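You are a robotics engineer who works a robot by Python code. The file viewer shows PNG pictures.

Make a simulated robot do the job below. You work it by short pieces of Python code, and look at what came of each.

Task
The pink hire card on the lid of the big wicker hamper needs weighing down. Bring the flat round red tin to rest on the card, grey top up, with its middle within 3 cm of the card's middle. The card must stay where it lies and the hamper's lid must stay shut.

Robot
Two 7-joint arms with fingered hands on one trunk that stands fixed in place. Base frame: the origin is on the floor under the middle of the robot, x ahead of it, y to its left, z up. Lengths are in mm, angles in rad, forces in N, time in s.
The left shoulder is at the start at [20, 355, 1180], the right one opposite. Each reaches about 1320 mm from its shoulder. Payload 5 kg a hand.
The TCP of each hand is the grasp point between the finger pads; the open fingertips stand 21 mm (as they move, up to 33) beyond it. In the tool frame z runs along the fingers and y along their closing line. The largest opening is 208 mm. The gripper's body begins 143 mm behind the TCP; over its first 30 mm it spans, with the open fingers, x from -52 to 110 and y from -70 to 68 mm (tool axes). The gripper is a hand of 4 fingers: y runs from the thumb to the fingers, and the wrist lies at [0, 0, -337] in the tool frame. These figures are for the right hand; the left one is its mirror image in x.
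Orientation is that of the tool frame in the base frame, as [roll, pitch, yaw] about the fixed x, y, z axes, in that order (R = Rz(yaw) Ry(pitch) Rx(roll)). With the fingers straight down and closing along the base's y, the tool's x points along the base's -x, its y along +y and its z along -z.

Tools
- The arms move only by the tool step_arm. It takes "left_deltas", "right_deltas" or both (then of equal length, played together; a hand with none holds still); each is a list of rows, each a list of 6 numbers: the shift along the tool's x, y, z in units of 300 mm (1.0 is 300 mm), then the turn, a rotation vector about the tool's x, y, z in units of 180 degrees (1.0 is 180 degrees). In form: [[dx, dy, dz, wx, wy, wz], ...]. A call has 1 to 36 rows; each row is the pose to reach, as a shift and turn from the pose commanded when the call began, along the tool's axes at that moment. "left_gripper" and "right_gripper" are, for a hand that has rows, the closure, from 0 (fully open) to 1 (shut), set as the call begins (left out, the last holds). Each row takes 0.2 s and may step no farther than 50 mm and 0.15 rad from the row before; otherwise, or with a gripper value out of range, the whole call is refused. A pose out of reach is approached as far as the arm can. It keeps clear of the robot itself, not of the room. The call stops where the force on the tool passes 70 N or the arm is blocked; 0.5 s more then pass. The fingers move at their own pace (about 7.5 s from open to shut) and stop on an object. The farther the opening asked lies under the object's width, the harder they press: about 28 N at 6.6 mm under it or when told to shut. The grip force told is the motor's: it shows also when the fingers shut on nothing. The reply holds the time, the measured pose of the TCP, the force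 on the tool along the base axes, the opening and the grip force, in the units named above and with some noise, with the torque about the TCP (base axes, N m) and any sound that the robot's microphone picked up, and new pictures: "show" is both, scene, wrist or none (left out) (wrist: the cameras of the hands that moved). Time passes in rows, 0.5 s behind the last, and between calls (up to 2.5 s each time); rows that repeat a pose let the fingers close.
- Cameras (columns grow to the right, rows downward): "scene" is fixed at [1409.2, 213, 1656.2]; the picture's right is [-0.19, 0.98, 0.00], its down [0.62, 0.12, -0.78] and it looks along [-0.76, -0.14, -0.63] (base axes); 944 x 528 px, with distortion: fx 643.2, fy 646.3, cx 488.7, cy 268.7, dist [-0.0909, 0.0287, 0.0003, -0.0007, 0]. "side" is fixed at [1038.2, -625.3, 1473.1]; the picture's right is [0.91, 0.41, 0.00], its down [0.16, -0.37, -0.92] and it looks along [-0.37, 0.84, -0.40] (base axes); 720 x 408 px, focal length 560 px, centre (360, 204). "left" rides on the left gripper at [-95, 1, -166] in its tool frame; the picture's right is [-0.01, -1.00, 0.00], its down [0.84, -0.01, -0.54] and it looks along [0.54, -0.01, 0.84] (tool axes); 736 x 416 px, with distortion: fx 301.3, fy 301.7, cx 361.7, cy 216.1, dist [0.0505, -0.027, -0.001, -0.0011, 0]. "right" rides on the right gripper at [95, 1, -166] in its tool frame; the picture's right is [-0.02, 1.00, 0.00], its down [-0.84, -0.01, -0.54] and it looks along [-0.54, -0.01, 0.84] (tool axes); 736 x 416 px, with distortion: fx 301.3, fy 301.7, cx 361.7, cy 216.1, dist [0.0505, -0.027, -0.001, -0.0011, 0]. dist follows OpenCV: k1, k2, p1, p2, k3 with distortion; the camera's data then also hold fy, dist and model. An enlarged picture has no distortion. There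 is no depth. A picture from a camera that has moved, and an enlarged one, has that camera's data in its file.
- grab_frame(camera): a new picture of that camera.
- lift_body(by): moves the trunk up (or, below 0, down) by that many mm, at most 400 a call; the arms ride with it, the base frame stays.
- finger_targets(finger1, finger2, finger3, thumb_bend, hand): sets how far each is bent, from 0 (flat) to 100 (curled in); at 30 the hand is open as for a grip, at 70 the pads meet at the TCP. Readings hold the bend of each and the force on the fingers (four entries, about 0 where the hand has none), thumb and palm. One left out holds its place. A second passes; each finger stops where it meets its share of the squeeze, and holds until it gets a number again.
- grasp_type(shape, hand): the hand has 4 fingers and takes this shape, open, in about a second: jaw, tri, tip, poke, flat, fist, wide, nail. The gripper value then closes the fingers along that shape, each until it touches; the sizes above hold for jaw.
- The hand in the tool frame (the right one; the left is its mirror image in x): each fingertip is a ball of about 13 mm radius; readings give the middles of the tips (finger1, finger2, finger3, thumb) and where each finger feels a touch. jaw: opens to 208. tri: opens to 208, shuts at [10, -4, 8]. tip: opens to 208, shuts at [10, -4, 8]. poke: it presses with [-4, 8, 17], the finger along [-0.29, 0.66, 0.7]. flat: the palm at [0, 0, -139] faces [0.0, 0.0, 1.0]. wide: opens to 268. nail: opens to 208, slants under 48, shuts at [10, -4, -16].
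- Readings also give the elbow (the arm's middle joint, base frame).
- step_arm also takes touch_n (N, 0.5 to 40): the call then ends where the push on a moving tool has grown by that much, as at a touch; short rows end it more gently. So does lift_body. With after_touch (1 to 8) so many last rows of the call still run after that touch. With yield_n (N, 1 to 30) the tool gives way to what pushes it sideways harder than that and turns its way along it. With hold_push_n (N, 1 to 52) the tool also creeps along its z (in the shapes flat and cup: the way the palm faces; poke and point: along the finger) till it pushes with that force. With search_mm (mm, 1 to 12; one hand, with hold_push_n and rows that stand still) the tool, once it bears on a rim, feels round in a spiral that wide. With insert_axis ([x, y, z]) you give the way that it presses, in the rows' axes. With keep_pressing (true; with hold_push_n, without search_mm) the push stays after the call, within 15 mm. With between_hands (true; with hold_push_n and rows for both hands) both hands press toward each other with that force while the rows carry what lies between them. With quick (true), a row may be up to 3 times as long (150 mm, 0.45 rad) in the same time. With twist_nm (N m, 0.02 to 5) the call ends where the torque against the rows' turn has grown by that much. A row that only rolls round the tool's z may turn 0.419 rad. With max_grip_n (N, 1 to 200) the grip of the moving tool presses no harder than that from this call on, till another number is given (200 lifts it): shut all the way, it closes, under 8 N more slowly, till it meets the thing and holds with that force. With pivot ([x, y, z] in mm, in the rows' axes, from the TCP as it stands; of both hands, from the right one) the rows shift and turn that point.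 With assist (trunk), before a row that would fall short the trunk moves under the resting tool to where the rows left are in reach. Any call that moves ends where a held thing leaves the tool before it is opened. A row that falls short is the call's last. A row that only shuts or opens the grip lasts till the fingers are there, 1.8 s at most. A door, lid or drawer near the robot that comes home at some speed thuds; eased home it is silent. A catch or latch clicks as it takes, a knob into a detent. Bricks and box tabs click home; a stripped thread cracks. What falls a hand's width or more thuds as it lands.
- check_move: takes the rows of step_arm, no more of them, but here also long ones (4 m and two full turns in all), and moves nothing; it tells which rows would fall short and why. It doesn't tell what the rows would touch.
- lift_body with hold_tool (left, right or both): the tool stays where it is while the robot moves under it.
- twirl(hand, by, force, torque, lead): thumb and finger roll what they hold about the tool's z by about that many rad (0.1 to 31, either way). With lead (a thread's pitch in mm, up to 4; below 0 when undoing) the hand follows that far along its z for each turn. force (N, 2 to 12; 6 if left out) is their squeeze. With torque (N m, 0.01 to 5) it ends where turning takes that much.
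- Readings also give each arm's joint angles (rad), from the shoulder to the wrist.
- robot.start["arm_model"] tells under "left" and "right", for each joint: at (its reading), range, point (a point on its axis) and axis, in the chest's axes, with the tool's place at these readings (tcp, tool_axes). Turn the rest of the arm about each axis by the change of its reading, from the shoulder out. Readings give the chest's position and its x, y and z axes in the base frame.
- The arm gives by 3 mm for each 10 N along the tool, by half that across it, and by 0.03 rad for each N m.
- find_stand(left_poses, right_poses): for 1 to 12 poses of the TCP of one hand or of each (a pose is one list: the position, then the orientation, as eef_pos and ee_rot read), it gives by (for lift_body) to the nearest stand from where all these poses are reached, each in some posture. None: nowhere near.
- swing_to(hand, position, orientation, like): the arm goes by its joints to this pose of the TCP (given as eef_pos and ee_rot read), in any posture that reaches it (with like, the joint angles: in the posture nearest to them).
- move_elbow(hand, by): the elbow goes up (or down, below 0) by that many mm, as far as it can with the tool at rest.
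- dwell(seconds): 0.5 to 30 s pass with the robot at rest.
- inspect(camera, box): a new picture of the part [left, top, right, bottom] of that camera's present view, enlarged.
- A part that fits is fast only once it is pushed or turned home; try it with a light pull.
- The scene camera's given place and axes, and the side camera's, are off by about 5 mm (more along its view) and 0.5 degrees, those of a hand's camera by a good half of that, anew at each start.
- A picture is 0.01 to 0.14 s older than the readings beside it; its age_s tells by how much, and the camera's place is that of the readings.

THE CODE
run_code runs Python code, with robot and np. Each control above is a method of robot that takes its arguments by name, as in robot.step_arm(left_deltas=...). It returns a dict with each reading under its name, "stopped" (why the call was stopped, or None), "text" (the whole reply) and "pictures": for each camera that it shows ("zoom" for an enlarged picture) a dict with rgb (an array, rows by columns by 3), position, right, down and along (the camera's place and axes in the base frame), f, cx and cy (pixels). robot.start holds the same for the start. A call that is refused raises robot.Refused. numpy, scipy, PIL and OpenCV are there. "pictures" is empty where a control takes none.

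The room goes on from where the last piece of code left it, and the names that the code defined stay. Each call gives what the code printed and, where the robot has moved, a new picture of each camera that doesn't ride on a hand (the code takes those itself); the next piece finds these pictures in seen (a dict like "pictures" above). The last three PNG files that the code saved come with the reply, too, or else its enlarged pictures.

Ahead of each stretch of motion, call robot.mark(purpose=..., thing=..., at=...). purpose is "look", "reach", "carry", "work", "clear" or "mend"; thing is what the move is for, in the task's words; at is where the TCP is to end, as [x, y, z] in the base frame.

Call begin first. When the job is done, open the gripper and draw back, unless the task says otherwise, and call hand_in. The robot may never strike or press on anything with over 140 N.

Request:
begin()

```text
The code runs in /workdir/runs/start0.
time: 0.0
left_eef_pos: [400.7, 242.8, 1233.5]
left_ee_rot: [3.142, 0.0, -3.02]
left_wrist_force: [-0.2, -0.1, -0.7]
left_moment: [0.01, -0.01, -0.03]
left_grip_width: 207.7
left_grasp_force: 0.1
left_shape: jaw
left_bend: [30.0, 30.0, 30.0, 30.0]
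left_finger forces: [0.0, 0.0, 0.0, 0.0, 0.0, 0.1]
left_fingertips: [[-28.7, 117.3, 7.7], [29.6, 116.7, 7.8], [29.2, -117.6, 8.8], [-28.6, -116.6, 8.2]]
left_joint angles: [1.95, 0.7, -1.072, 2.094, -0.887, 2.011, 0.18]
left_elbow: [397.7, 659.2, 1345.6]
right_eef_pos: [647.9, -187.2, 1295.1]
right_ee_rot: [-3.14, 0.0, -3.021]
right_wrist_force: [0.6, 0.7, 0.0]
right_moment: [0.02, -0.01, -0.03]
right_grip_width: 207.9
right_grasp_force: 0.0
right_shape: jaw
right_bend: [30.0, 30.0, 30.0, 30.0]
right_finger forces: [0.1, 0.0, 0.0, 0.0, 0.1, 0.0]
right_fingertips: [[29.4, 116.2, 9.5], [-29.0, 116.3, 9.1], [-29.2, -116.7, 9.7], [29.3, -116.8, 8.0]]
right_joint angles: [2.082, 0.456, -1.395, 1.421, 2.004, -2.011, -0.585]
right_elbow: [431.0, -545.8, 1416.4]
trunk travel left (down, up): [-558.0, 63.0]
chest position: [0.6, 0.8, 1180.3]
chest axes: [[1.0, 0.0, -0.0013], [0.0, 1.0, 0.0], [0.0013, 0.0, 1.0]]
at 0 s; pictures: scene, side
```

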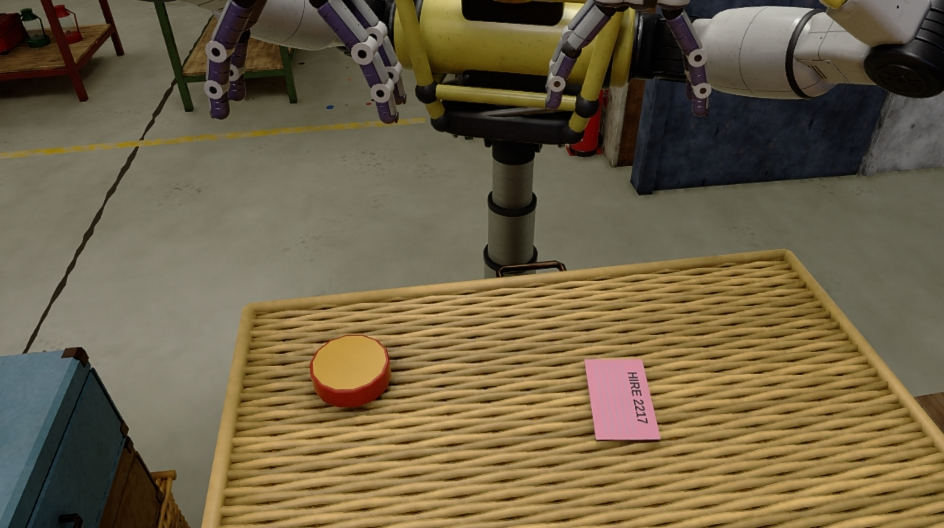

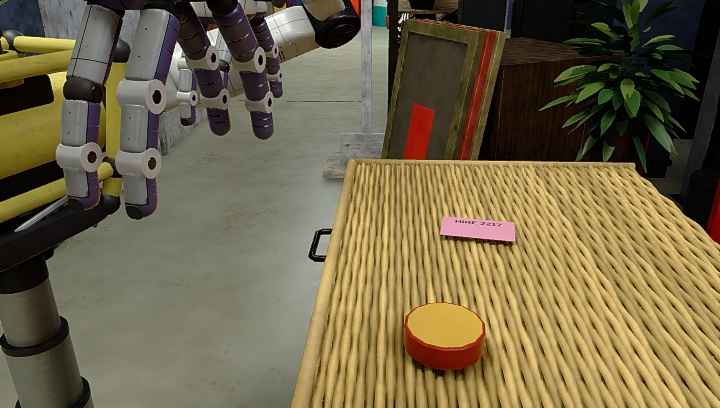

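```python
import numpy as np, cv2
from PIL import Image
print(robot.start.keys())
print(robot.start['arm_model'])
a=robot.inspect(camera='scene',box=[290,315,410,425])
b=robot.inspect(camera='side',box=[385,285,505,385])
for r in (a,b):
    p=r['pictures']['zoom']; print({k:(v if k!='rgb' else v.shape) for k,v in p.items()})
for k,p in robot.start['pictures'].items(): print(k,{k:(v if k!='rgb' else v.shape) for k,v in p.items()})
```

```text
dict_keys(['stopped', 'text', 'time', 'left_eef_pos', 'left_ee_rot', 'left_wrist_force', 'left_moment', 'left_grip_width', 'left_grasp_force', 'left_shape', 'left_bend', 'left_finger forces', 'left_fingertips', 'left_joint angles', 'left_elbow', 'right_eef_pos', 'right_ee_rot', 'right_wrist_force', 'right_moment', 'right_grip_width', 'right_grasp_force', 'right_shape', 'right_bend', 'right_finger forces', 'right_fingertips', 'right_joint angles', 'right_elbow', 'trunk travel left (down, up)', 'chest position', 'chest axes', 'pictures', 'arm_model'])
{'left': {'at': [1.95023, 0.69988, -1.07111, 2.09422, -0.8875, 2.00992, 0.17907], 'range': [[-1.15192, 2.96706], [-0.40143, 2.56563], [-2.56563, 2.56563], [0.03491, 2.51327], [-2.86234, 2.86234], [-2.00713, 2.00713], [-3.00197, 3.00197]], 'point': [[20.0, 268.6, 0.0], [20.0, 355.3, 0.0], [128.7, 453.8, 43.3], [395.0, 658.6, 168.7], [416.3, 530.9, 254.0], [399.0, 241.9, 390.0], [399.1, 241.9, 335.0]], 'axis': [[0.0, -1.0, 0.0], [-0.3703, 0.0, 0.9289], [-0.7105, -0.6442, -0.2833], [0.6118, -0.3665, -0.701], [0.0539, 0.9034, -0.4253], [0.9983, -0.059, 0.0013], [-0.0013, 0.0003, 1.0]], 'slides': [False, False, False, False, False, False, False], 'tcp': [399.5, 241.8, 52.9], 'tool_axes': [[-0.9928, -0.1198, -0.0013], [-0.1198, 0.9928, -0.0004], [0.0013, -0.0003, -1.0]]}, 'right': {'at': [2.08165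, 0.45518, -1.39417, 1.4214, 2.00346, -2.00992, -0.58416], 'range': [[-1.15192, 2.96706], [-0.40143, 2.56563], [-2.56563, 2.56563], [0.03491, 2.51327], [-2.86234, 2.86234], [-2.00713, 2.00713], [-3.00197, 3.00197]], 'point': [[20.0, -268.6, 0.0], [20.0, -355.3, 0.0], [139.8, -422.5, 67.1], [430.2, -546.5, 237.4], [518.3, -445.7, 315.6], [647.9, -187.0, 451.9], [647.9, -186.9, 396.9]], 'axis': [[0.0, -1.0, 0.0], [0.4889, 0.0, -0.8723], [0.7835, -0.4396, 0.4392], [-0.5487, -0.1578, 0.821], [0.405, 0.809, 0.4261], [0.894, -0.448, 0.0007], [0.0011, 0.0005, -1.0]], 'slides': [False, False, False, False, False, False, False], 'tcp': [648.2, -186.8, 114.8], 'tool_axes': [[-0.9929, -0.1193, -0.0011], [-0.1193, 0.9929, 0.0004], [0.0011, 0.0005, -1.0]]}}
{'position': array([1409.2,  213. , 1656.2]), 'right': array([-0.1864,  0.9825,  0.    ]), 'down': array([ 0.6178,  0.1172, -0.7775]), 'along': array([-0.7639, -0.145 , -0.6288]), 'f': 3018.8, 'cx': 1129.2, 'cy': -216.5, 'age_s': 0.096, 'rgb': (523, 944, 3)}
{'position': array([1038.2, -625.3, 1473.1]), 'right': array([0.9131, 0.4078, 0.    ]), 'down': array([ 0.1639, -0.367 , -0.9157]), 'along': array([-0.3734,  0.8361, -0.4019]), 'f': 2286.8, 'cx': 13.2, 'cy': -330.5, 'age_s': 0.084, 'rgb': (408, 720, 3)}
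scene {'position': array([1409.2,  213. , 1656.2]), 'right': array([-0.1864,  0.9825,  0.    ]), 'down': array([ 0.6178,  0.1172, -0.7775]), 'along': array([-0.7639, -0.145 , -0.6288]), 'f': 643.2, 'cx': 488.7, 'cy': 268.7, 'fy': 646.3, 'dist': array([-0.0909,  0.0287,  0.0003, -0.0007,  0.    ]), 'model': 'radial', 'age_s': 0.096, 'rgb': (528, 944, 3)}
right {'position': array([ 555.7, -195.8, 1459.7]), 'right': array([-1.064e-01,  9.943e-01, -8.000e-04]), 'down': array([0.8382, 0.0901, 0.5378]), 'along': array([ 0.5348,  0.0566, -0.843 ]), 'f': 301.3, 'cx': 361.7, 'cy': 216.1, 'fy': 301.7, 'dist': array([ 0.0505, -0.027 , -0.001 , -0.0011,  0.    ]), 'model': 'radial', 'age_s': 0.02, 'rgb': (416, 736, 3)}
left {'position': array([ 494.6,  253.4, 1399.2]), 'right': array([ 1.333e-01, -9.911e-01,  3.000e-04]), 'down': array([-0.8341, -0.112 ,  0.5403]), 'along': array([-0.5354, -0.0722, -0.8415]), 'f': 301.3, 'cx': 361.7, 'cy': 216.1, 'fy': 301.7, 'dist': array([ 0.0505, -0.027 , -0.001 , -0.0011,  0.    ]), 'model': 'radial', 'age_s': 0.049, 'rgb': (416, 736, 3)}
side {'position': array([1038.2, -625.3, 1473.1]), 'right': array([0.9131, 0.4078, 0.    ]), 'down': array([ 0.1639, -0.367 , -0.9157]), 'along': array([-0.3734,  0.8361, -0.4019]), 'f': 560.5, 'cx': 360.0, 'cy': 204.0, 'age_s': 0.084, 'rgb': (408, 720, 3)}
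at 0 s; pictures: 002_zoom.png, 003_zoom.png
```

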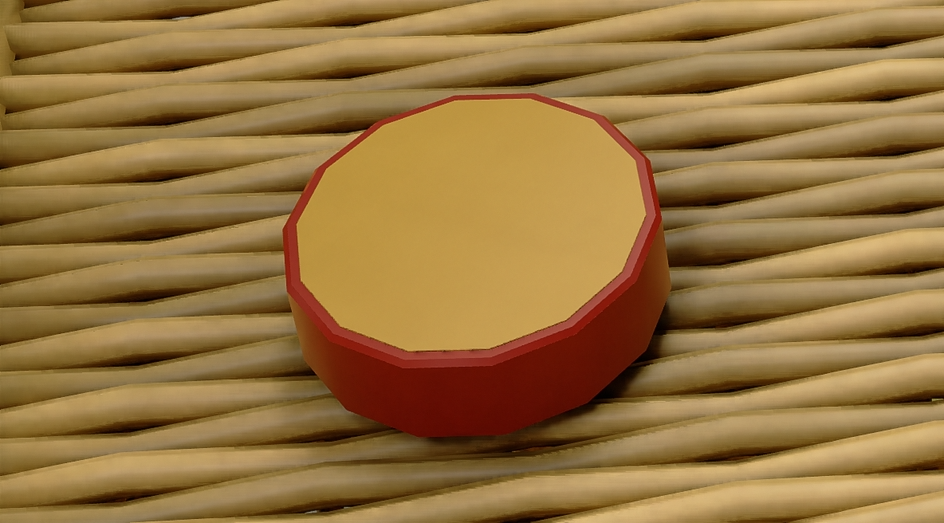

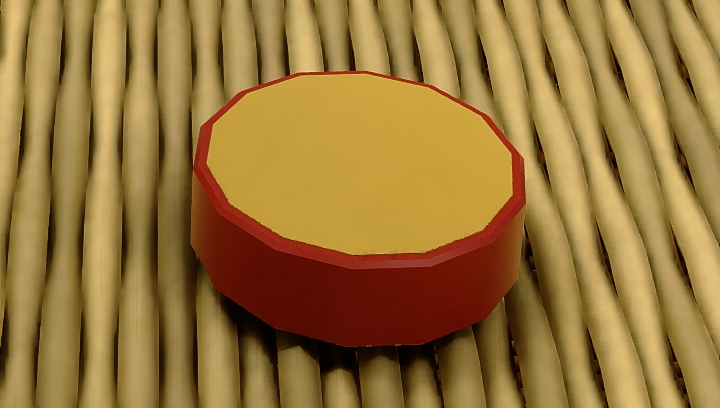

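```python
Image.fromarray(robot.start['pictures']['right']['rgb']).save('r0.png')
Image.fromarray(robot.start['pictures']['left']['rgb']).save('l0.png')
tinA=a['pictures']['zoom']; tinB=b['pictures']['zoom']
cA=robot.inspect(camera='scene',box=[560,345,690,455])['pictures']['zoom']
cB=robot.inspect(camera='side',box=[425,200,535,260])['pictures']['zoom']
im=np.zeros((528+408,944,3),np.uint8); im[:cA['rgb'].shape[0],:cA['rgb'].shape[1]]=cA['rgb']; im[528:528+cB['rgb'].shape[0],:cB['rgb'].shape[1]]=cB['rgb']
Image.fromarray(im).save('card.png')
```

```text
at 0 s; pictures: r0.png, l0.png, card.png
```

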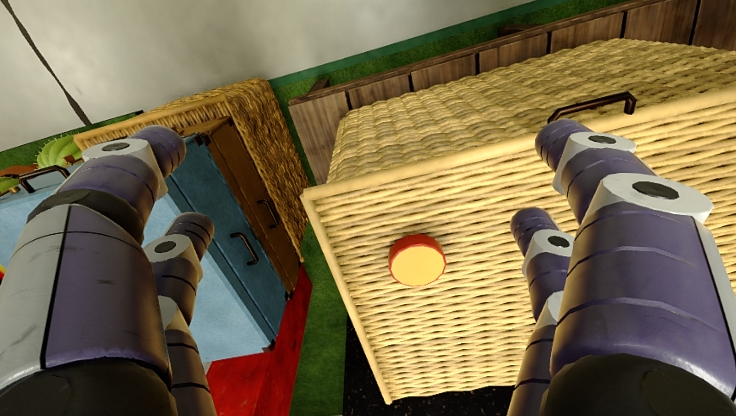

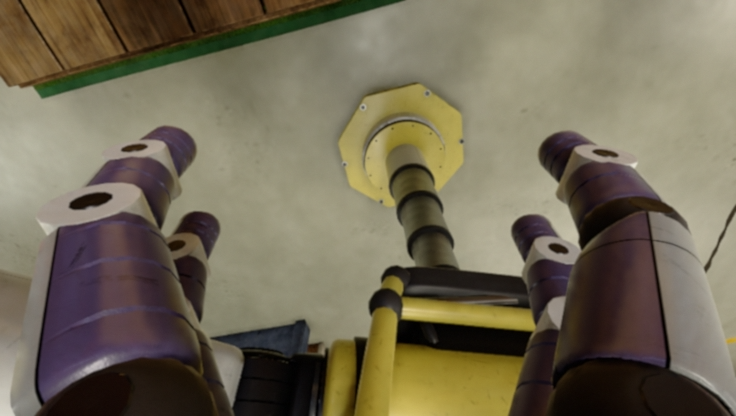

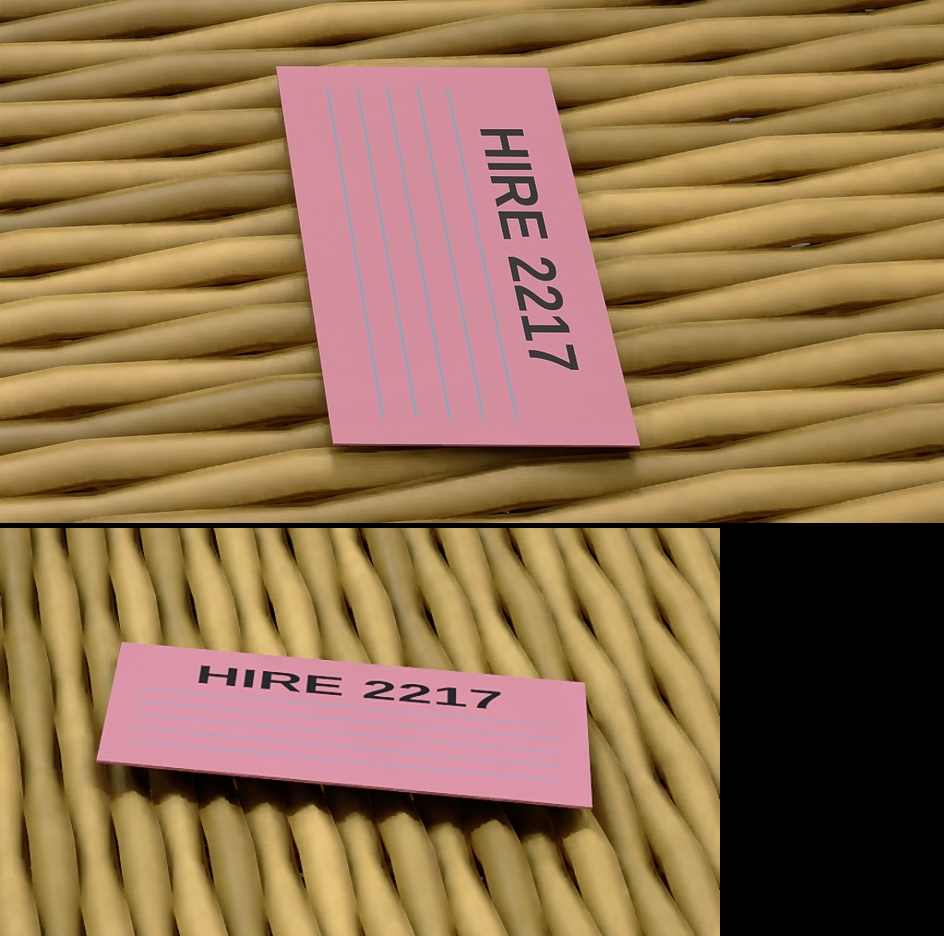

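```python
def ray(p,u,v):
    if 'dist' in p and p.get('dist') is not None:
        K=np.array([[p['f'],0,p['cx']],[0,p.get('fy',p['f']),p['cy']],[0,0,1.]])
        x,y=cv2.undistortPoints(np.array([[[u,v]]],float),K,np.array(p['dist'],float))[0,0]
    else: x,y=(u-p['cx'])/p['f'],(v-p['cy'])/p['f']
    d=x*np.array(p['right'])+y*np.array(p['down'])+np.array(p['along'])
    return np.array(p['position'],float),d/np.linalg.norm(d)
def tri(*rs):
    A=np.zeros((3,3));B=np.zeros(3)
    for o,d in rs:
        M=np.eye(3)-np.outer(d,d);A+=M;B+=M@o
    X=np.linalg.solve(A,B)
    return X,[round(float(np.linalg.norm(np.cross(X-o,d))),1) for o,d in rs]
def onz(r,z):
    o,d=r; return o+d*(z-o[2])/d[2]
def proj(p,X):
    X=np.atleast_2d(X)-np.array(p['position'])
    c=np.stack([X@p['right'],X@p['down'],X@p['along']],1)
    K=np.array([[p['f'],0,p['cx']],[0,p.get('fy',p['f']),p['cy']],[0,0,1.]])
    return cv2.projectPoints(c,np.zeros(3),np.zeros(3),K,np.array(p.get('dist',np.zeros(5)),float))[0][:,0]
np.set_printoptions(precision=3,suppress=True,linewidth=160)
ca=[(276.5,66),(547,68),(639.5,445),(333,443)]
cb=[(97,760-528),(122,642-528),(585,683-528),(592,806-528)]
C=[]
for x,y in zip(ca,cb):
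    X,e=tri(ray(cA,*x),ray(cB,*y));C.append(X);print(X,e)
C=np.array(C);print('card',C.mean(0),[np.linalg.norm(C[i]-C[i-1]) for i in range(4)])
R0=robot.start['pictures']['right']
tinC=robot.inspect(camera='right',box=[370,220,466,300])['pictures']['zoom']
def ycent(p):
    hsv=cv2.cvtColor(p['rgb'],cv2.COLOR_RGB2HSV)
    red=((hsv[...,0]<10)|(hsv[...,0]>170))&(hsv[...,1]>120)&(hsv[...,2]>40)
    return red
S0=robot.start['pictures']['scene'];D0=robot.start['pictures']['side']
print('tin top',tri(ray(tinA,472,224),ray(tinB,360,164),ray(R0,417,265)))
print('tin top',tri(ray(tinA,472,224),ray(tinB,360,164)))
print('corner near-right',tri(ray(S0,247,307),ray(R0,305,192)))
print('corner near-left',tri(ray(S0,790,252),ray(D0,351,161)))
```

```text
[ 810.093  228.791 1031.091] [1.4, 1.4]
[ 795.24   304.274 1030.407] [1.9, 1.9]
[ 921.403  327.385 1031.718] [2.3, 2.3]
[ 936.097  252.014 1032.572] [2.0, 2.0]
card [ 865.708  278.116 1031.447] [np.float64(128.13500231191415), np.float64(76.93342736988271), np.float64(128.26905461564772), np.float64(76.79477364706342)]
tin top (array([ 900.485,  -61.58 , 1059.683]), [0.1, 0.4, 0.4])
tin top (array([ 900.743,  -61.532, 1060.004]), [0.1, 0.1])
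corner near-right (array([ 795.917, -264.142, 1024.768]), [1.1, 1.1])
corner near-left (array([ 489.026,  553.155, 1015.361]), [2.4, 2.4])
at 0 s; pictures: 006_zoom.png
```

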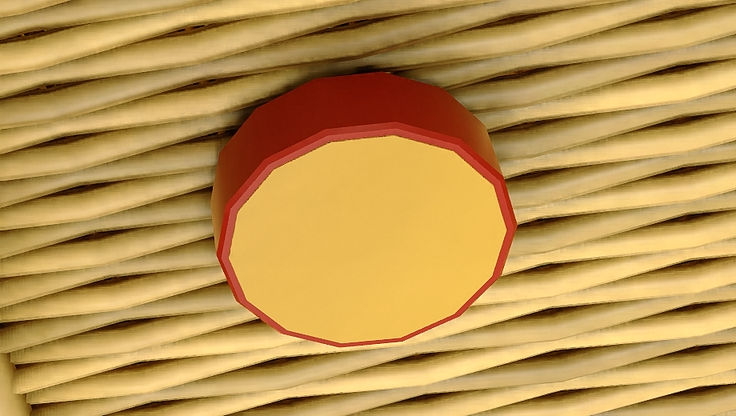

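```python
from scipy.optimize import least_squares
vA=[(455,95),(535,93),(603,115),(650,160),(661,220),(641,281),(580,335),(497,364),(405,365),(330,338),(289,290),(283,230),(316,169),(378,122)]
P=np.array([onz(ray(tinA,*v),1058) for v in vA]);c=P.mean(0);print(c,np.linalg.norm(P-c,axis=1),np.degrees(np.arctan2(*(P-c)[:,1::-1].T)))
vB=[(298,72),(360,70),(428,84),(487,114),(524,158),(525,205),(495,245),(430,267),(352,268),(275,250),(219,214),(193,168),(200,126),(240,92)]
P=np.array([onz(ray(tinB,*v),1058) for v in vB]);c=P.mean(0);print(c,np.linalg.norm(P-c,axis=1),np.degrees(np.arctan2(*(P-c)[:,1::-1].T)))
# bottom vertices: height from the radius
def hz(p,uv,c,r):
    o,d=ray(p,*uv); zs=np.linspace(1000,1055,551); 
    e=[abs(np.linalg.norm(onz((o,d),z)[:2]-c[:2])-r) for z in zs]; return zs[np.argmin(e)]
print([hz(tinB,uv,c,np.linalg.norm(P-c,axis=1).mean()) for uv in [(347,346),(420,344),(272,328),(483,320)]])
print([hz(tinA,uv,c,49) for uv in [(422,437),(510,434),(348,409)]])
for uv in [(247,307),(790,252),(205,527),(943,446)]: print(onz(ray(S0,*uv),1028))
for uv in [(351,161),(637,166),(300,407),(719,250)]: print(onz(ray(D0,*uv),1028))
for uv in [(305,192),(388,402),(735,96)]: print(onz(ray(R0,*uv),1028))
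print('handle',tri(ray(S0,502,268),ray(D0,311,257)),tri(ray(S0,558,262),ray(D0,318,231)))
```

```text
[ 898.677  -62.048 1058.   ] [50.242 49.989 49.888 49.979 49.855 51.364 51.32  50.179 49.385 49.818 50.063 50.488 50.458 50.172] [-153.764 -179.416  155.195  128.644  102.223   77.517   51.977   27.003   -0.127  -26.625  -51.445  -76.639 -102.625 -128.278]
[ 899.563  -58.726 1058.   ] [50.641 50.745 50.746 50.834 50.801 50.636 51.767 50.85  50.192 50.874 50.676 50.248 50.292 49.72 ] [ 128.514  105.553   80.384   54.421   27.043    0.148  -25.088  -50.475  -75.787 -101.422 -126.627 -153.182 -178.458  154.669]
[np.float64(1030.7), np.float64(1030.7), np.float64(1030.1), np.float64(1030.7)]
[np.float64(1030.0), np.float64(1031.6), np.float64(1025.5)]
[ 799.088 -262.895 1028.   ]
[ 511.313  545.262 1028.   ]
[1127.81  -146.452 1028.   ]
[ 875.334  667.886 1028.   ]
[ 500.516  525.809 1028.   ]
[1125.622  766.402 1028.   ]
[ 788.338 -225.112 1028.   ]
[1248.029  370.401 1028.   ]
[ 793.573 -262.651 1028.   ]
[1421.901  -30.641 1028.   ]
[ 585.85   313.849 1028.   ]
handle (array([ 630.998,   86.475, 1019.519]), [0.6, 0.6]) (array([ 599.526,  171.89 , 1021.23 ]), [0.7, 0.7])
at 0 s; pictures: none, as the robot has not moved
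```

```python
from scipy.spatial.transform import Rotation as Rot
def pose(r,h): return np.array(r[h+'_eef_pos'],float),Rot.from_euler('xyz',r[h+'_ee_rot'])
cmd={h:pose(robot.start,h) for h in('left','right')}
def down(yaw): return Rot.from_euler('xyz',[np.pi,0,np.radians(yaw)])
def rows(h,path,base=None):
    p0,R0_=base or cmd[h]
    return [list(map(float,np.r_[R0_.inv().apply(p-p0)/300,(R0_.inv()*R).as_rotvec()/np.pi])) for p,R in path]
def ease(t): t=np.clip(t,0,1); return t*t*(3-2*t)
def bez(pts,s):
    pts=[np.array(p,float) for p in pts]
    while len(pts)>1: pts=[a*(1-s)+b*s for a,b in zip(pts,pts[1:])]
    return pts[0]
def curve(start,pts,R1,n,r0=0,r1=1,t0=0,t1=1):
    p0,Ra=start; rv=(Ra.inv()*R1).as_rotvec(); out=[]
    for i in range(1,n+1):
        t=i/n
        out.append((bez([p0]+list(pts),ease((t-t0)/(t1-t0))),Ra*Rot.from_rotvec(rv*ease((t-r0)/(r1-r0)))))
    return out
def steps(start,path):
    P=[start]+path
    return max(np.linalg.norm(a[0]-b[0]) for a,b in zip(P,P[1:])),max((a[1].inv()*b[1]).magnitude() for a,b in zip(P,P[1:]))
def go(left=None,right=None,**kw):
    global last
    if left: kw['left_deltas']=rows('left',left)
    if right: kw['right_deltas']=rows('right',right)
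    last=r=robot.step_arm(**kw)
    for h,p in(('left',left),('right',right)):
        if p: cmd[h]=p[-1] if not r['stopped'] else pose(r,h)
    print(r['text']); return r
V=lambda *a:np.array(a,float)
RX=Rot.from_euler('x',90,degrees=True)
RH_R=RX*down(90); RH_L=RX.inv()*down(180)
print(RH_R.as_matrix().T,RH_L.as_matrix().T)
H=V(830,100,1240)
Rseq=[(V(900,-61,1140),down(103)),(V(900,-61,1067),down(103)),(V(895,-55,1130),down(103)),(H-V(0,22,0),RH_R),(H-V(0,22,0),RH_R),(H-V(0,120,0),RH_R),(H-V(0,200,0),RH_R),(H-V(0,200,0),RH_R),(H-V(0,200,0),RH_R)]
Lseq=[cmd['left']]*3+[(H+V(0,110,0),RH_L),(H+V(0,22,0),RH_L),(H+V(0,50,0),RH_L),(V(866,278,1130),down(188)),(V(866,278,1068),down(188)),(V(850,278,1200),down(188))]
print(robot.check_move(left_deltas=rows('left',Lseq),right_deltas=rows('right',Rseq))['text'])
p1=curve(cmd['right'],[V(800,-110,1270),V(900,-61,1215),V(900,-61,1135)],down(103),18,r1=0.95)
print(steps(cmd['right'],p1)); print(robot.check_move(right_deltas=rows('right',p1))['text'])
```

```text
[[ 0.  0.  1.]
 [ 1. -0. -0.]
 [ 0.  1. -0.]] [[-1.  0. -0.]
 [ 0.  0. -1.]
 [ 0. -1. -0.]]
every row is in reach
left fingertips at the last pose, as now bent (base frame): [[862.0, 396.0, 1191.0], [804.0, 388.0, 1191.0], [837.0, 157.0, 1191.0], [894.0, 164.0, 1191.0]]
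right fingertips at the last pose, as now bent (base frame): [[947.0, -91.0, 1268.0], [947.0, -91.0, 1210.0], [715.0, -91.0, 1210.0], [714.0, -92.0, 1268.0]]
(np.float64(31.663603156398665), 0.12831380204822057)
every row is in reach
right fingertips at the last pose, as now bent (base frame): [[1007.0, -6.0, 1125.0], [1020.0, -63.0, 1125.0], [794.0, -115.0, 1125.0], [780.0, -58.0, 1126.0]]
at 0 s; pictures: scene, side
```

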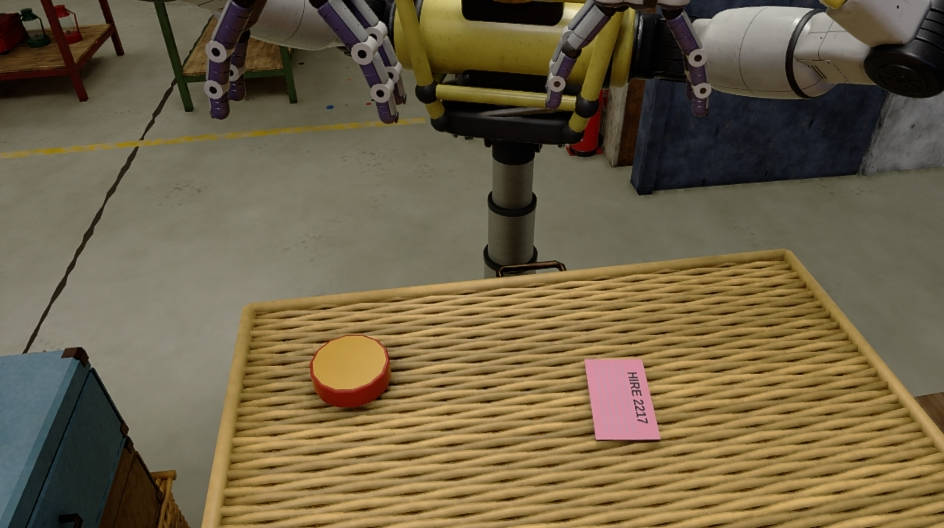

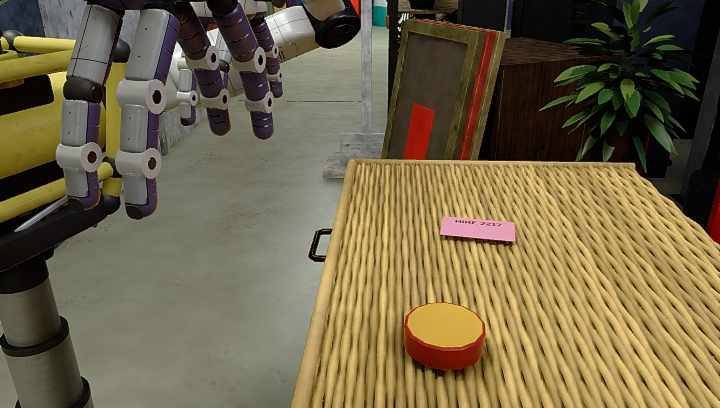

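```python
robot.mark(purpose='reach',thing='flat round red tin',at=[900,-61,1067])
p1=curve(cmd['right'],[V(800,-110,1265),V(900,-61,1205),V(900,-61,1120)],down(103),18,r1=0.95)
r=go(right=p1,right_gripper=0.42,show='wrist')
W1=r['pictures']['right'];Image.fromarray(W1['rgb']).save('w1.png')
print(proj(W1,V(900,-61,1060)))
```

```text
time: 4.0
left_eef_pos: [400.5, 242.9, 1233.5]
left_ee_rot: [3.142, 0.0, -3.02]
left_wrist_force: [-0.8, 0.5, 1.0]
left_moment: [-0.04, 0.01, -0.01]
left_grip_width: 207.7
left_grasp_force: 0.1
left_shape: jaw
left_bend: [30.0, 30.0, 30.0, 30.0]
left_finger forces: [0.1, 0.1, 0.1, 0.0, 0.0, 0.0]
left_fingertips: [[-28.7, 117.3, 7.7], [29.6, 116.7, 7.8], [29.2, -117.6, 8.8], [-28.6, -116.6, 8.2]]
left_joint angles: [1.948, 0.7, -1.072, 2.096, -0.888, 2.009, 0.18]
left_elbow: [394.6, 658.9, 1347.2]
right_eef_pos: [900.8, -59.9, 1119.8]
right_ee_rot: [-3.141, -0.001, 1.801]
right_wrist_force: [-0.2, -0.8, 0.3]
right_moment: [-0.02, -0.02, -0.03]
right_grip_width: 120.5
right_grasp_force: 0.1
right_shape: jaw
right_bend: [47.0, 47.0, 47.0, 47.0]
right_finger forces: [0.0, 0.0, 0.0, 0.0, 0.0, 0.0]
right_fingertips: [[28.2, 72.9, 7.9], [-29.3, 73.3, 7.5], [-29.2, -73.0, 8.3], [29.2, -73.3, 8.9]]
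right_joint angles: [1.96, -0.094, -1.927, 0.482, 2.091, -1.742, 0.319]
right_elbow: [494.3, -273.3, 1360.3]
right joints allow a turn about the tool's z of: [2.793, -3.316]
trunk travel left (down, up): [-558.0, 63.0]
chest position: [-0.6, -0.4, 1181.1]
chest axes: [[1.0, 0.0, -0.0012], [0.0, 1.0, -0.0001], [0.0012, 0.0001, 1.0]]
[[360.527 164.497]]
at 4 s; pictures: scene, side, w1.png
```

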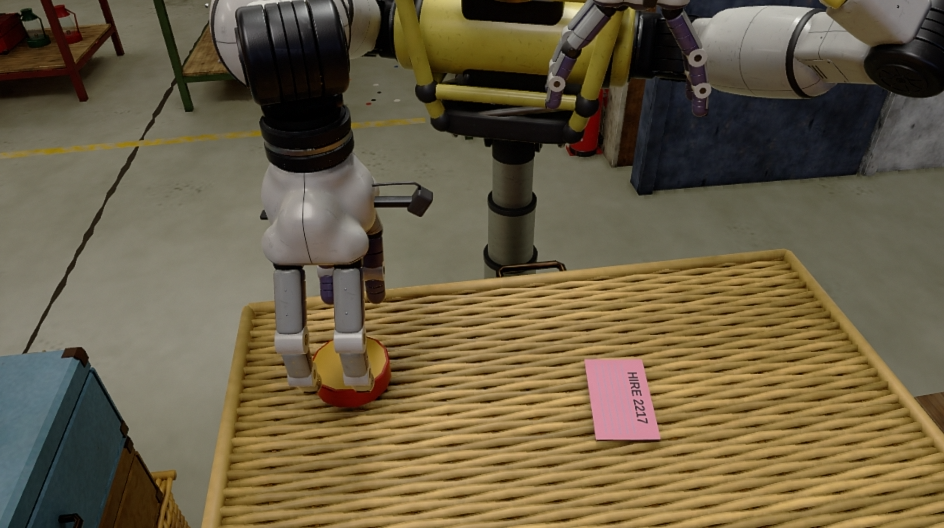

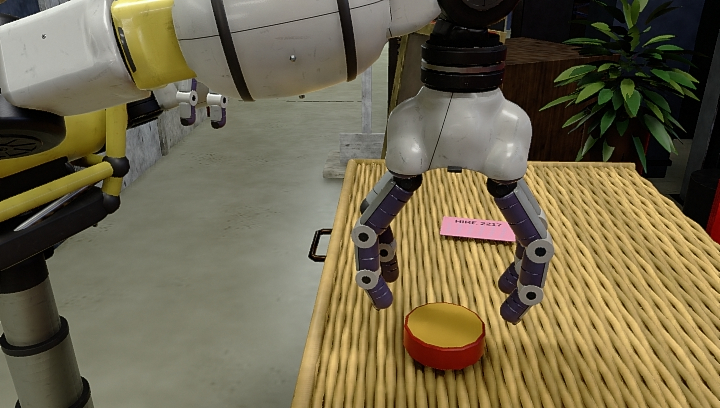

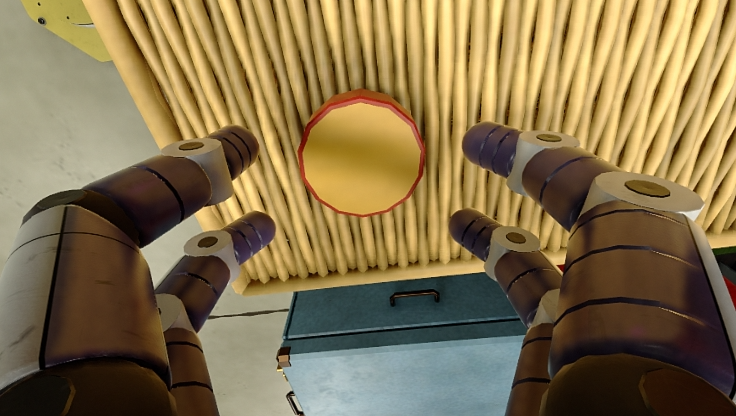

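```python
Z1=robot.inspect(camera='right',box=[220,75,500,235])['pictures']['zoom']
def overlay(p,pts,name,scale=2,col=(0,255,0)):
    im=cv2.resize(p['rgb'],None,fx=scale,fy=scale,interpolation=cv2.INTER_CUBIC)
    for u,v in proj(p,pts): cv2.circle(im,(int(round((u+.5)*scale)),int(round((v+.5)*scale))),3,col,-1)
    Image.fromarray(im).save(name)
ang=np.radians(np.arange(14)*360/14+1)
ring=lambda c,r:np.array([c+r*V(np.cos(a),np.sin(a),0) for a in ang])
pp,RR=pose(r,'right');tips=pp+RR.apply(r['right_fingertips'])
overlay(Z1,np.vstack([ring(V(900,-61,1058),50),tips]),'z1.png')
Z2=robot.inspect(camera='side',box=[340,240,560,385])['pictures']['zoom']
overlay(Z2,np.vstack([ring(V(900,-61,1058),50),tips]),'z2.png')
```

```text
at 4 s; pictures: z1.png, z2.png
```

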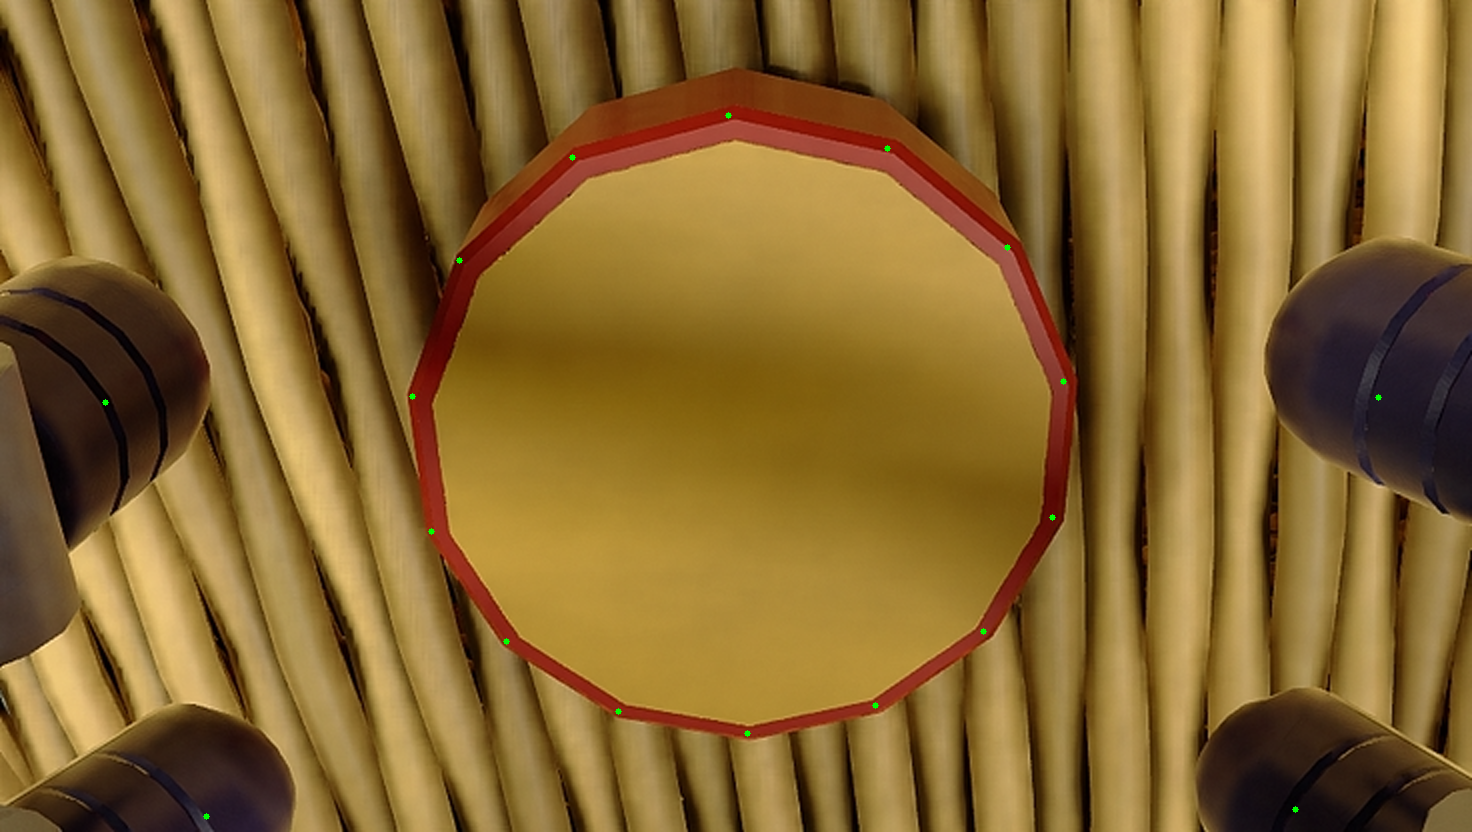

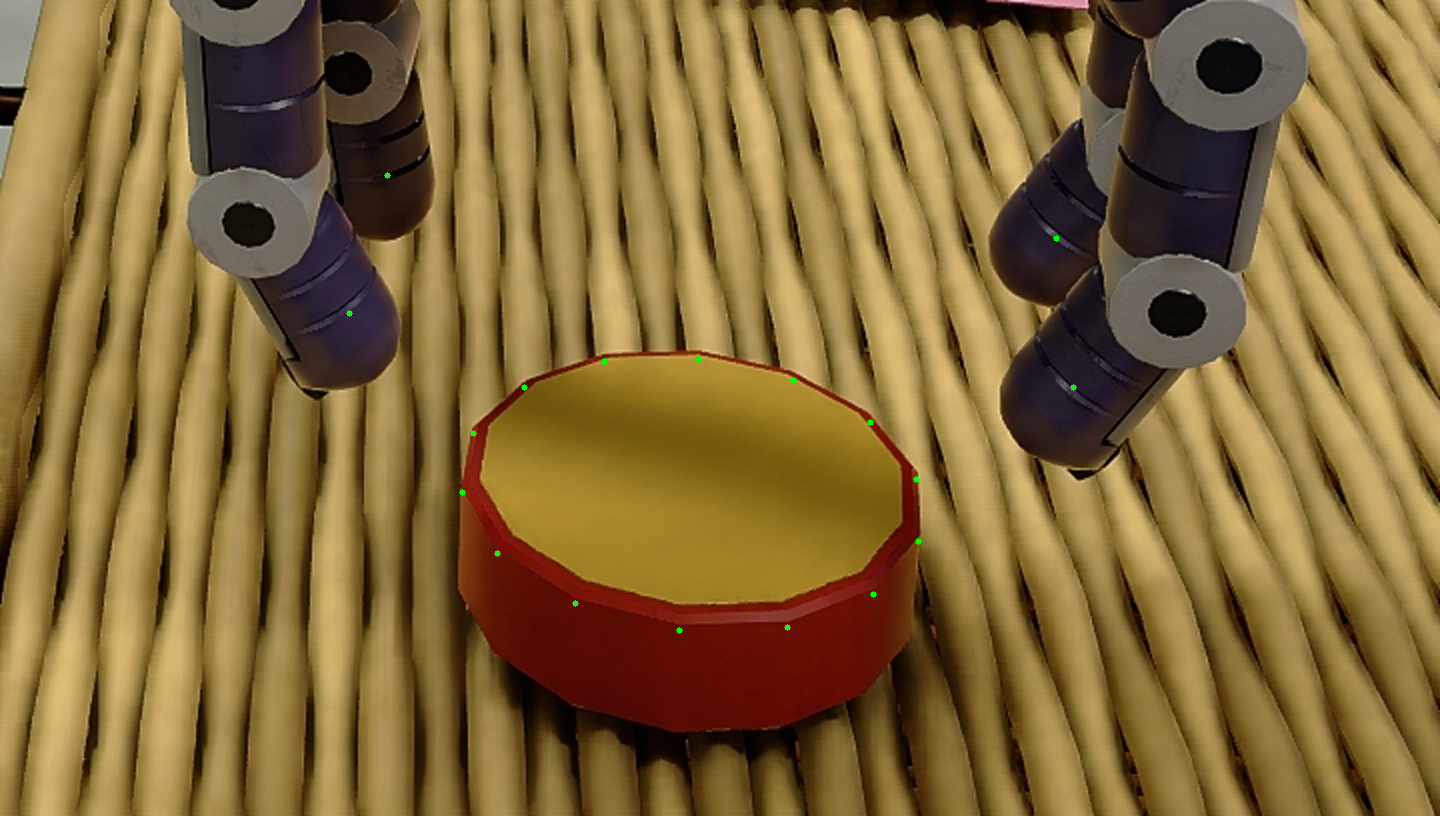

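```python
def onplane_tool(p,uv,pp,RR,ax,val):
    o,d=ray(p,*uv);o=RR.inv().apply(o-pp);d=RR.inv().apply(d);return o+d*(val-o[ax])/d[ax]
for uv in [(1082,478),(320,400),(1062,403),(343,332)]: print(onplane_tool(Z2,(uv[0]/2,uv[1]/2),pp,RR,0,-29))
for uv in [(1045,248),(385,188)]: print(onplane_tool(Z2,(uv[0]/2,uv[1]/2),pp,RR,0,29))
for u1,u2 in [((1383,360),(1062,403)),((90,375),(343,332)),((1305,795),(1045,248)),((188,810),(385,188))]:
    X,e=tri(ray(Z1,u1[0]/2,u1[1]/2),ray(Z2,u2[0]/2,u2[1]/2));print(RR.inv().apply(X-pp),e)
Z3=robot.inspect(camera='scene',box=[230,260,450,420])['pictures']['zoom']
overlay(Z3,np.vstack([ring(V(900,-61,1058),50),tips]),'z3.png')
```

```text
[-29.     77.539  29.334]
[-29.    -78.564  30.862]
[-29.     71.767  11.971]
[-29.    -73.954  13.335]
[29.    71.098 11.25 ]
[ 29.    -73.314  12.518]
[20.049 81.957 42.549] [4.6, 4.6]
[ 19.844 -84.802  43.916] [4.3, 4.3]
[-12.501  66.136 -13.391] [0.5, 0.5]
[-13.658 -66.923 -12.667] [1.0, 1.0]
at 4 s; pictures: z3.png
```

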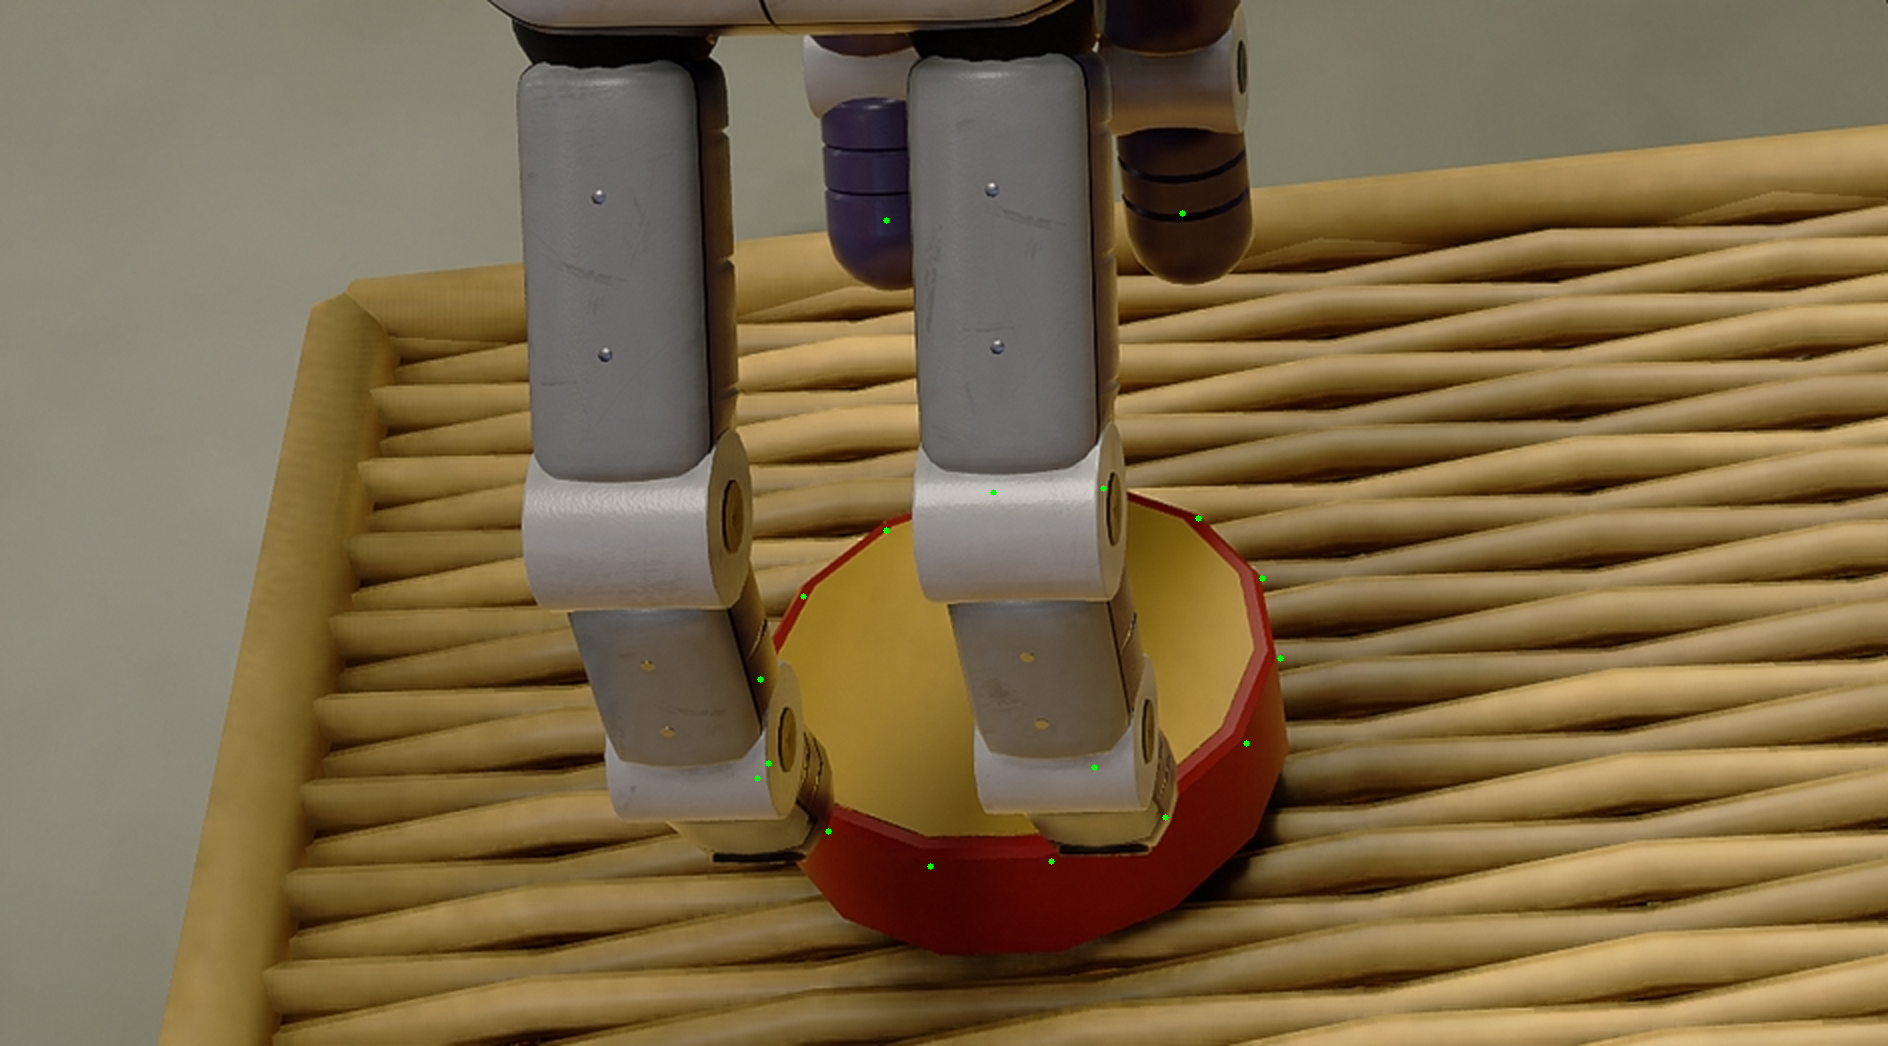

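```python
robot.mark(purpose='reach',thing='flat round red tin',at=[900,-61,1061])
p2=curve(cmd['right'],[V(900,-61.5,1061.5)],down(103),8)
r=go(right=p2,touch_n=5)
print('STOP',r['stopped'])
if not r['stopped']:
    r=go(right=[cmd['right']]*3,right_gripper=1.0,show='wrist')
    Image.fromarray(r['pictures']['right']['rgb']).save('w2.png')
```

```text
time: 7.1
left_eef_pos: [400.6, 242.9, 1233.5]
left_ee_rot: [3.142, 0.0, -3.02]
left_wrist_force: [0.1, -0.1, -0.3]
left_moment: [0.0, -0.02, -0.02]
left_grip_width: 207.7
left_grasp_force: 0.1
left_shape: jaw
left_bend: [30.0, 30.0, 30.0, 30.0]
left_finger forces: [0.0, 0.0, 0.0, 0.1, 0.1, 0.0]
left_fingertips: [[-28.7, 117.3, 7.7], [29.6, 116.7, 7.8], [29.2, -117.6, 8.8], [-28.6, -116.6, 8.2]]
left_joint angles: [1.95, 0.7, -1.072, 2.094, -0.888, 2.009, 0.18]
left_elbow: [394.1, 660.4, 1347.4]
right_eef_pos: [901.6, -60.0, 1061.9]
right_ee_rot: [-3.139, -0.001, 1.801]
right_wrist_force: [-0.2, -0.1, 0.6]
right_moment: [0.0, -0.02, -0.02]
right_grip_width: 120.5
right_grasp_force: 0.0
right_shape: jaw
right_bend: [47.0, 47.0, 47.0, 47.0]
right_finger forces: [0.0, 0.0, 0.1, 0.0, 0.0, 0.0]
right_fingertips: [[28.2, 72.9, 7.9], [-29.3, 73.3, 7.5], [-29.2, -73.0, 8.3], [29.2, -73.3, 8.9]]
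right_joint angles: [1.929, -0.033, -1.946, 0.63, 2.087, -1.648, 0.384]
right_elbow: [501.6, -305.5, 1346.1]
right joints allow a turn about the tool's z of: [2.618, -3.316]
trunk travel left (down, up): [-558.0, 63.0]
chest position: [1.4, -0.2, 1180.5]
chest axes: [[1.0, 0.0, -0.0013], [0.0, 1.0, -0.0001], [0.0013, 0.0001, 1.0]]
STOP None
time: 12.6
left_eef_pos: [400.6, 242.9, 1233.5]
left_ee_rot: [3.142, 0.0, -3.02]
left_wrist_force: [-0.9, 0.0, 0.5]
left_mean force: [-0.05, -0.05, 0.0]
left_moment: [0.01, 0.01, -0.01]
left_grip_width: 207.7
left_grasp_force: 0.2
left_shape: jaw
left_bend: [30.0, 30.0, 30.0, 30.0]
left_finger forces: [0.0, 0.1, 0.0, 0.0, 0.0, 0.0]
left_fingertips: [[-28.7, 117.3, 7.7], [29.6, 116.7, 7.8], [29.2, -117.6, 8.8], [-28.6, -116.6, 8.2]]
left_joint angles: [1.95, 0.7, -1.072, 2.094, -0.888, 2.009, 0.18]
left_elbow: [394.1, 660.4, 1347.4]
right_eef_pos: [901.5, -59.9, 1061.8]
right_ee_rot: [-3.139, -0.001, 1.801]
right_wrist_force: [-0.9, -0.2, 1.3]
right_mean force: [-0.04, 0.4, 0.0]
right_moment: [0.0, 0.03, 0.04]
right_grip_width: 14.1
right_grasp_force: 3.2
right_shape: jaw
right_bend: [70.0, 52.0, 70.0, 70.0]
right_finger forces: [0.0, 0.1, 0.4, 0.0, 0.0, 0.0]
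right_fingertips: [[29.1, 13.1, 7.7], [-29.4, 60.0, 8.0], [-28.8, -13.2, 6.7], [29.2, -9.0, 8.2]]
right_touch: [-, -, [-38.8, -5.1, 6.7], -]
right_joint angles: [1.929, -0.033, -1.946, 0.63, 2.087, -1.648, 0.384]
right_elbow: [501.6, -305.5, 1346.1]
right joints allow a turn about the tool's z of: [2.618, -3.316]
trunk travel left (down, up): [-558.0, 63.0]
chest position: [1.4, -0.3, 1180.5]
chest axes: [[1.0, 0.0, -0.0013], [0.0, 1.0, 0.0], [0.0013, 0.0, 1.0]]
at 13 s; pictures: scene, side, w2.png
```

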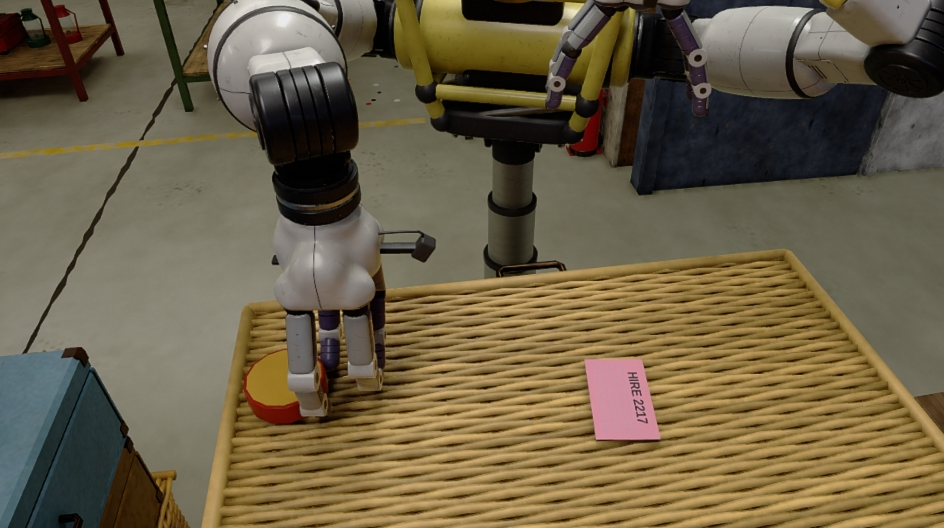

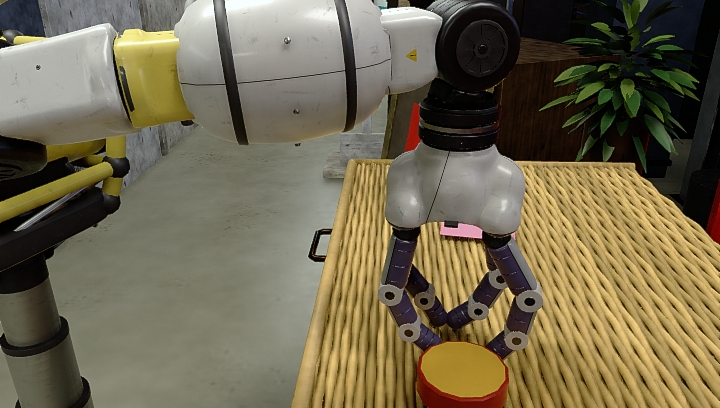

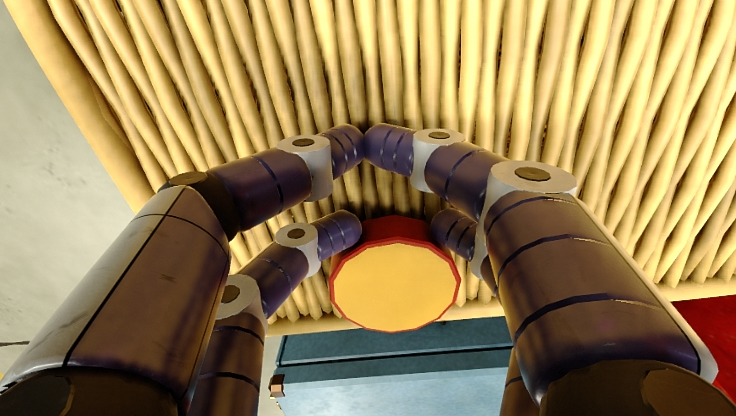

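```python
Z1=robot.inspect(camera='right',box=[270,195,520,345])['pictures']['zoom']
Z2=robot.inspect(camera='side',box=[360,290,570,408])['pictures']['zoom']
Z3=robot.inspect(camera='scene',box=[210,325,410,440])['pictures']['zoom']
pp,RR=pose(r,'right');tips=pp+RR.apply(r['right_fingertips'])
T,e=tri(ray(r['pictures']['right'],395,286),ray(D0,463,369));print(T,e)
T=onz(ray(D0,463,369),1060);print(T,RR.inv().apply(T-pp))
for Z,n in((Z1,'z1.png'),(Z2,'z2.png'),(Z3,'z3.png')): overlay(Z,np.vstack([ring(T,50.5),tips]),n)
```

```text
[ 941.832 -128.6   1058.065] [1.0, 1.0]
[ 941.391 -131.275 1060.   ] [-78.596  22.557   1.663]
at 15 s; pictures: z1.png, z2.png, z3.png
```

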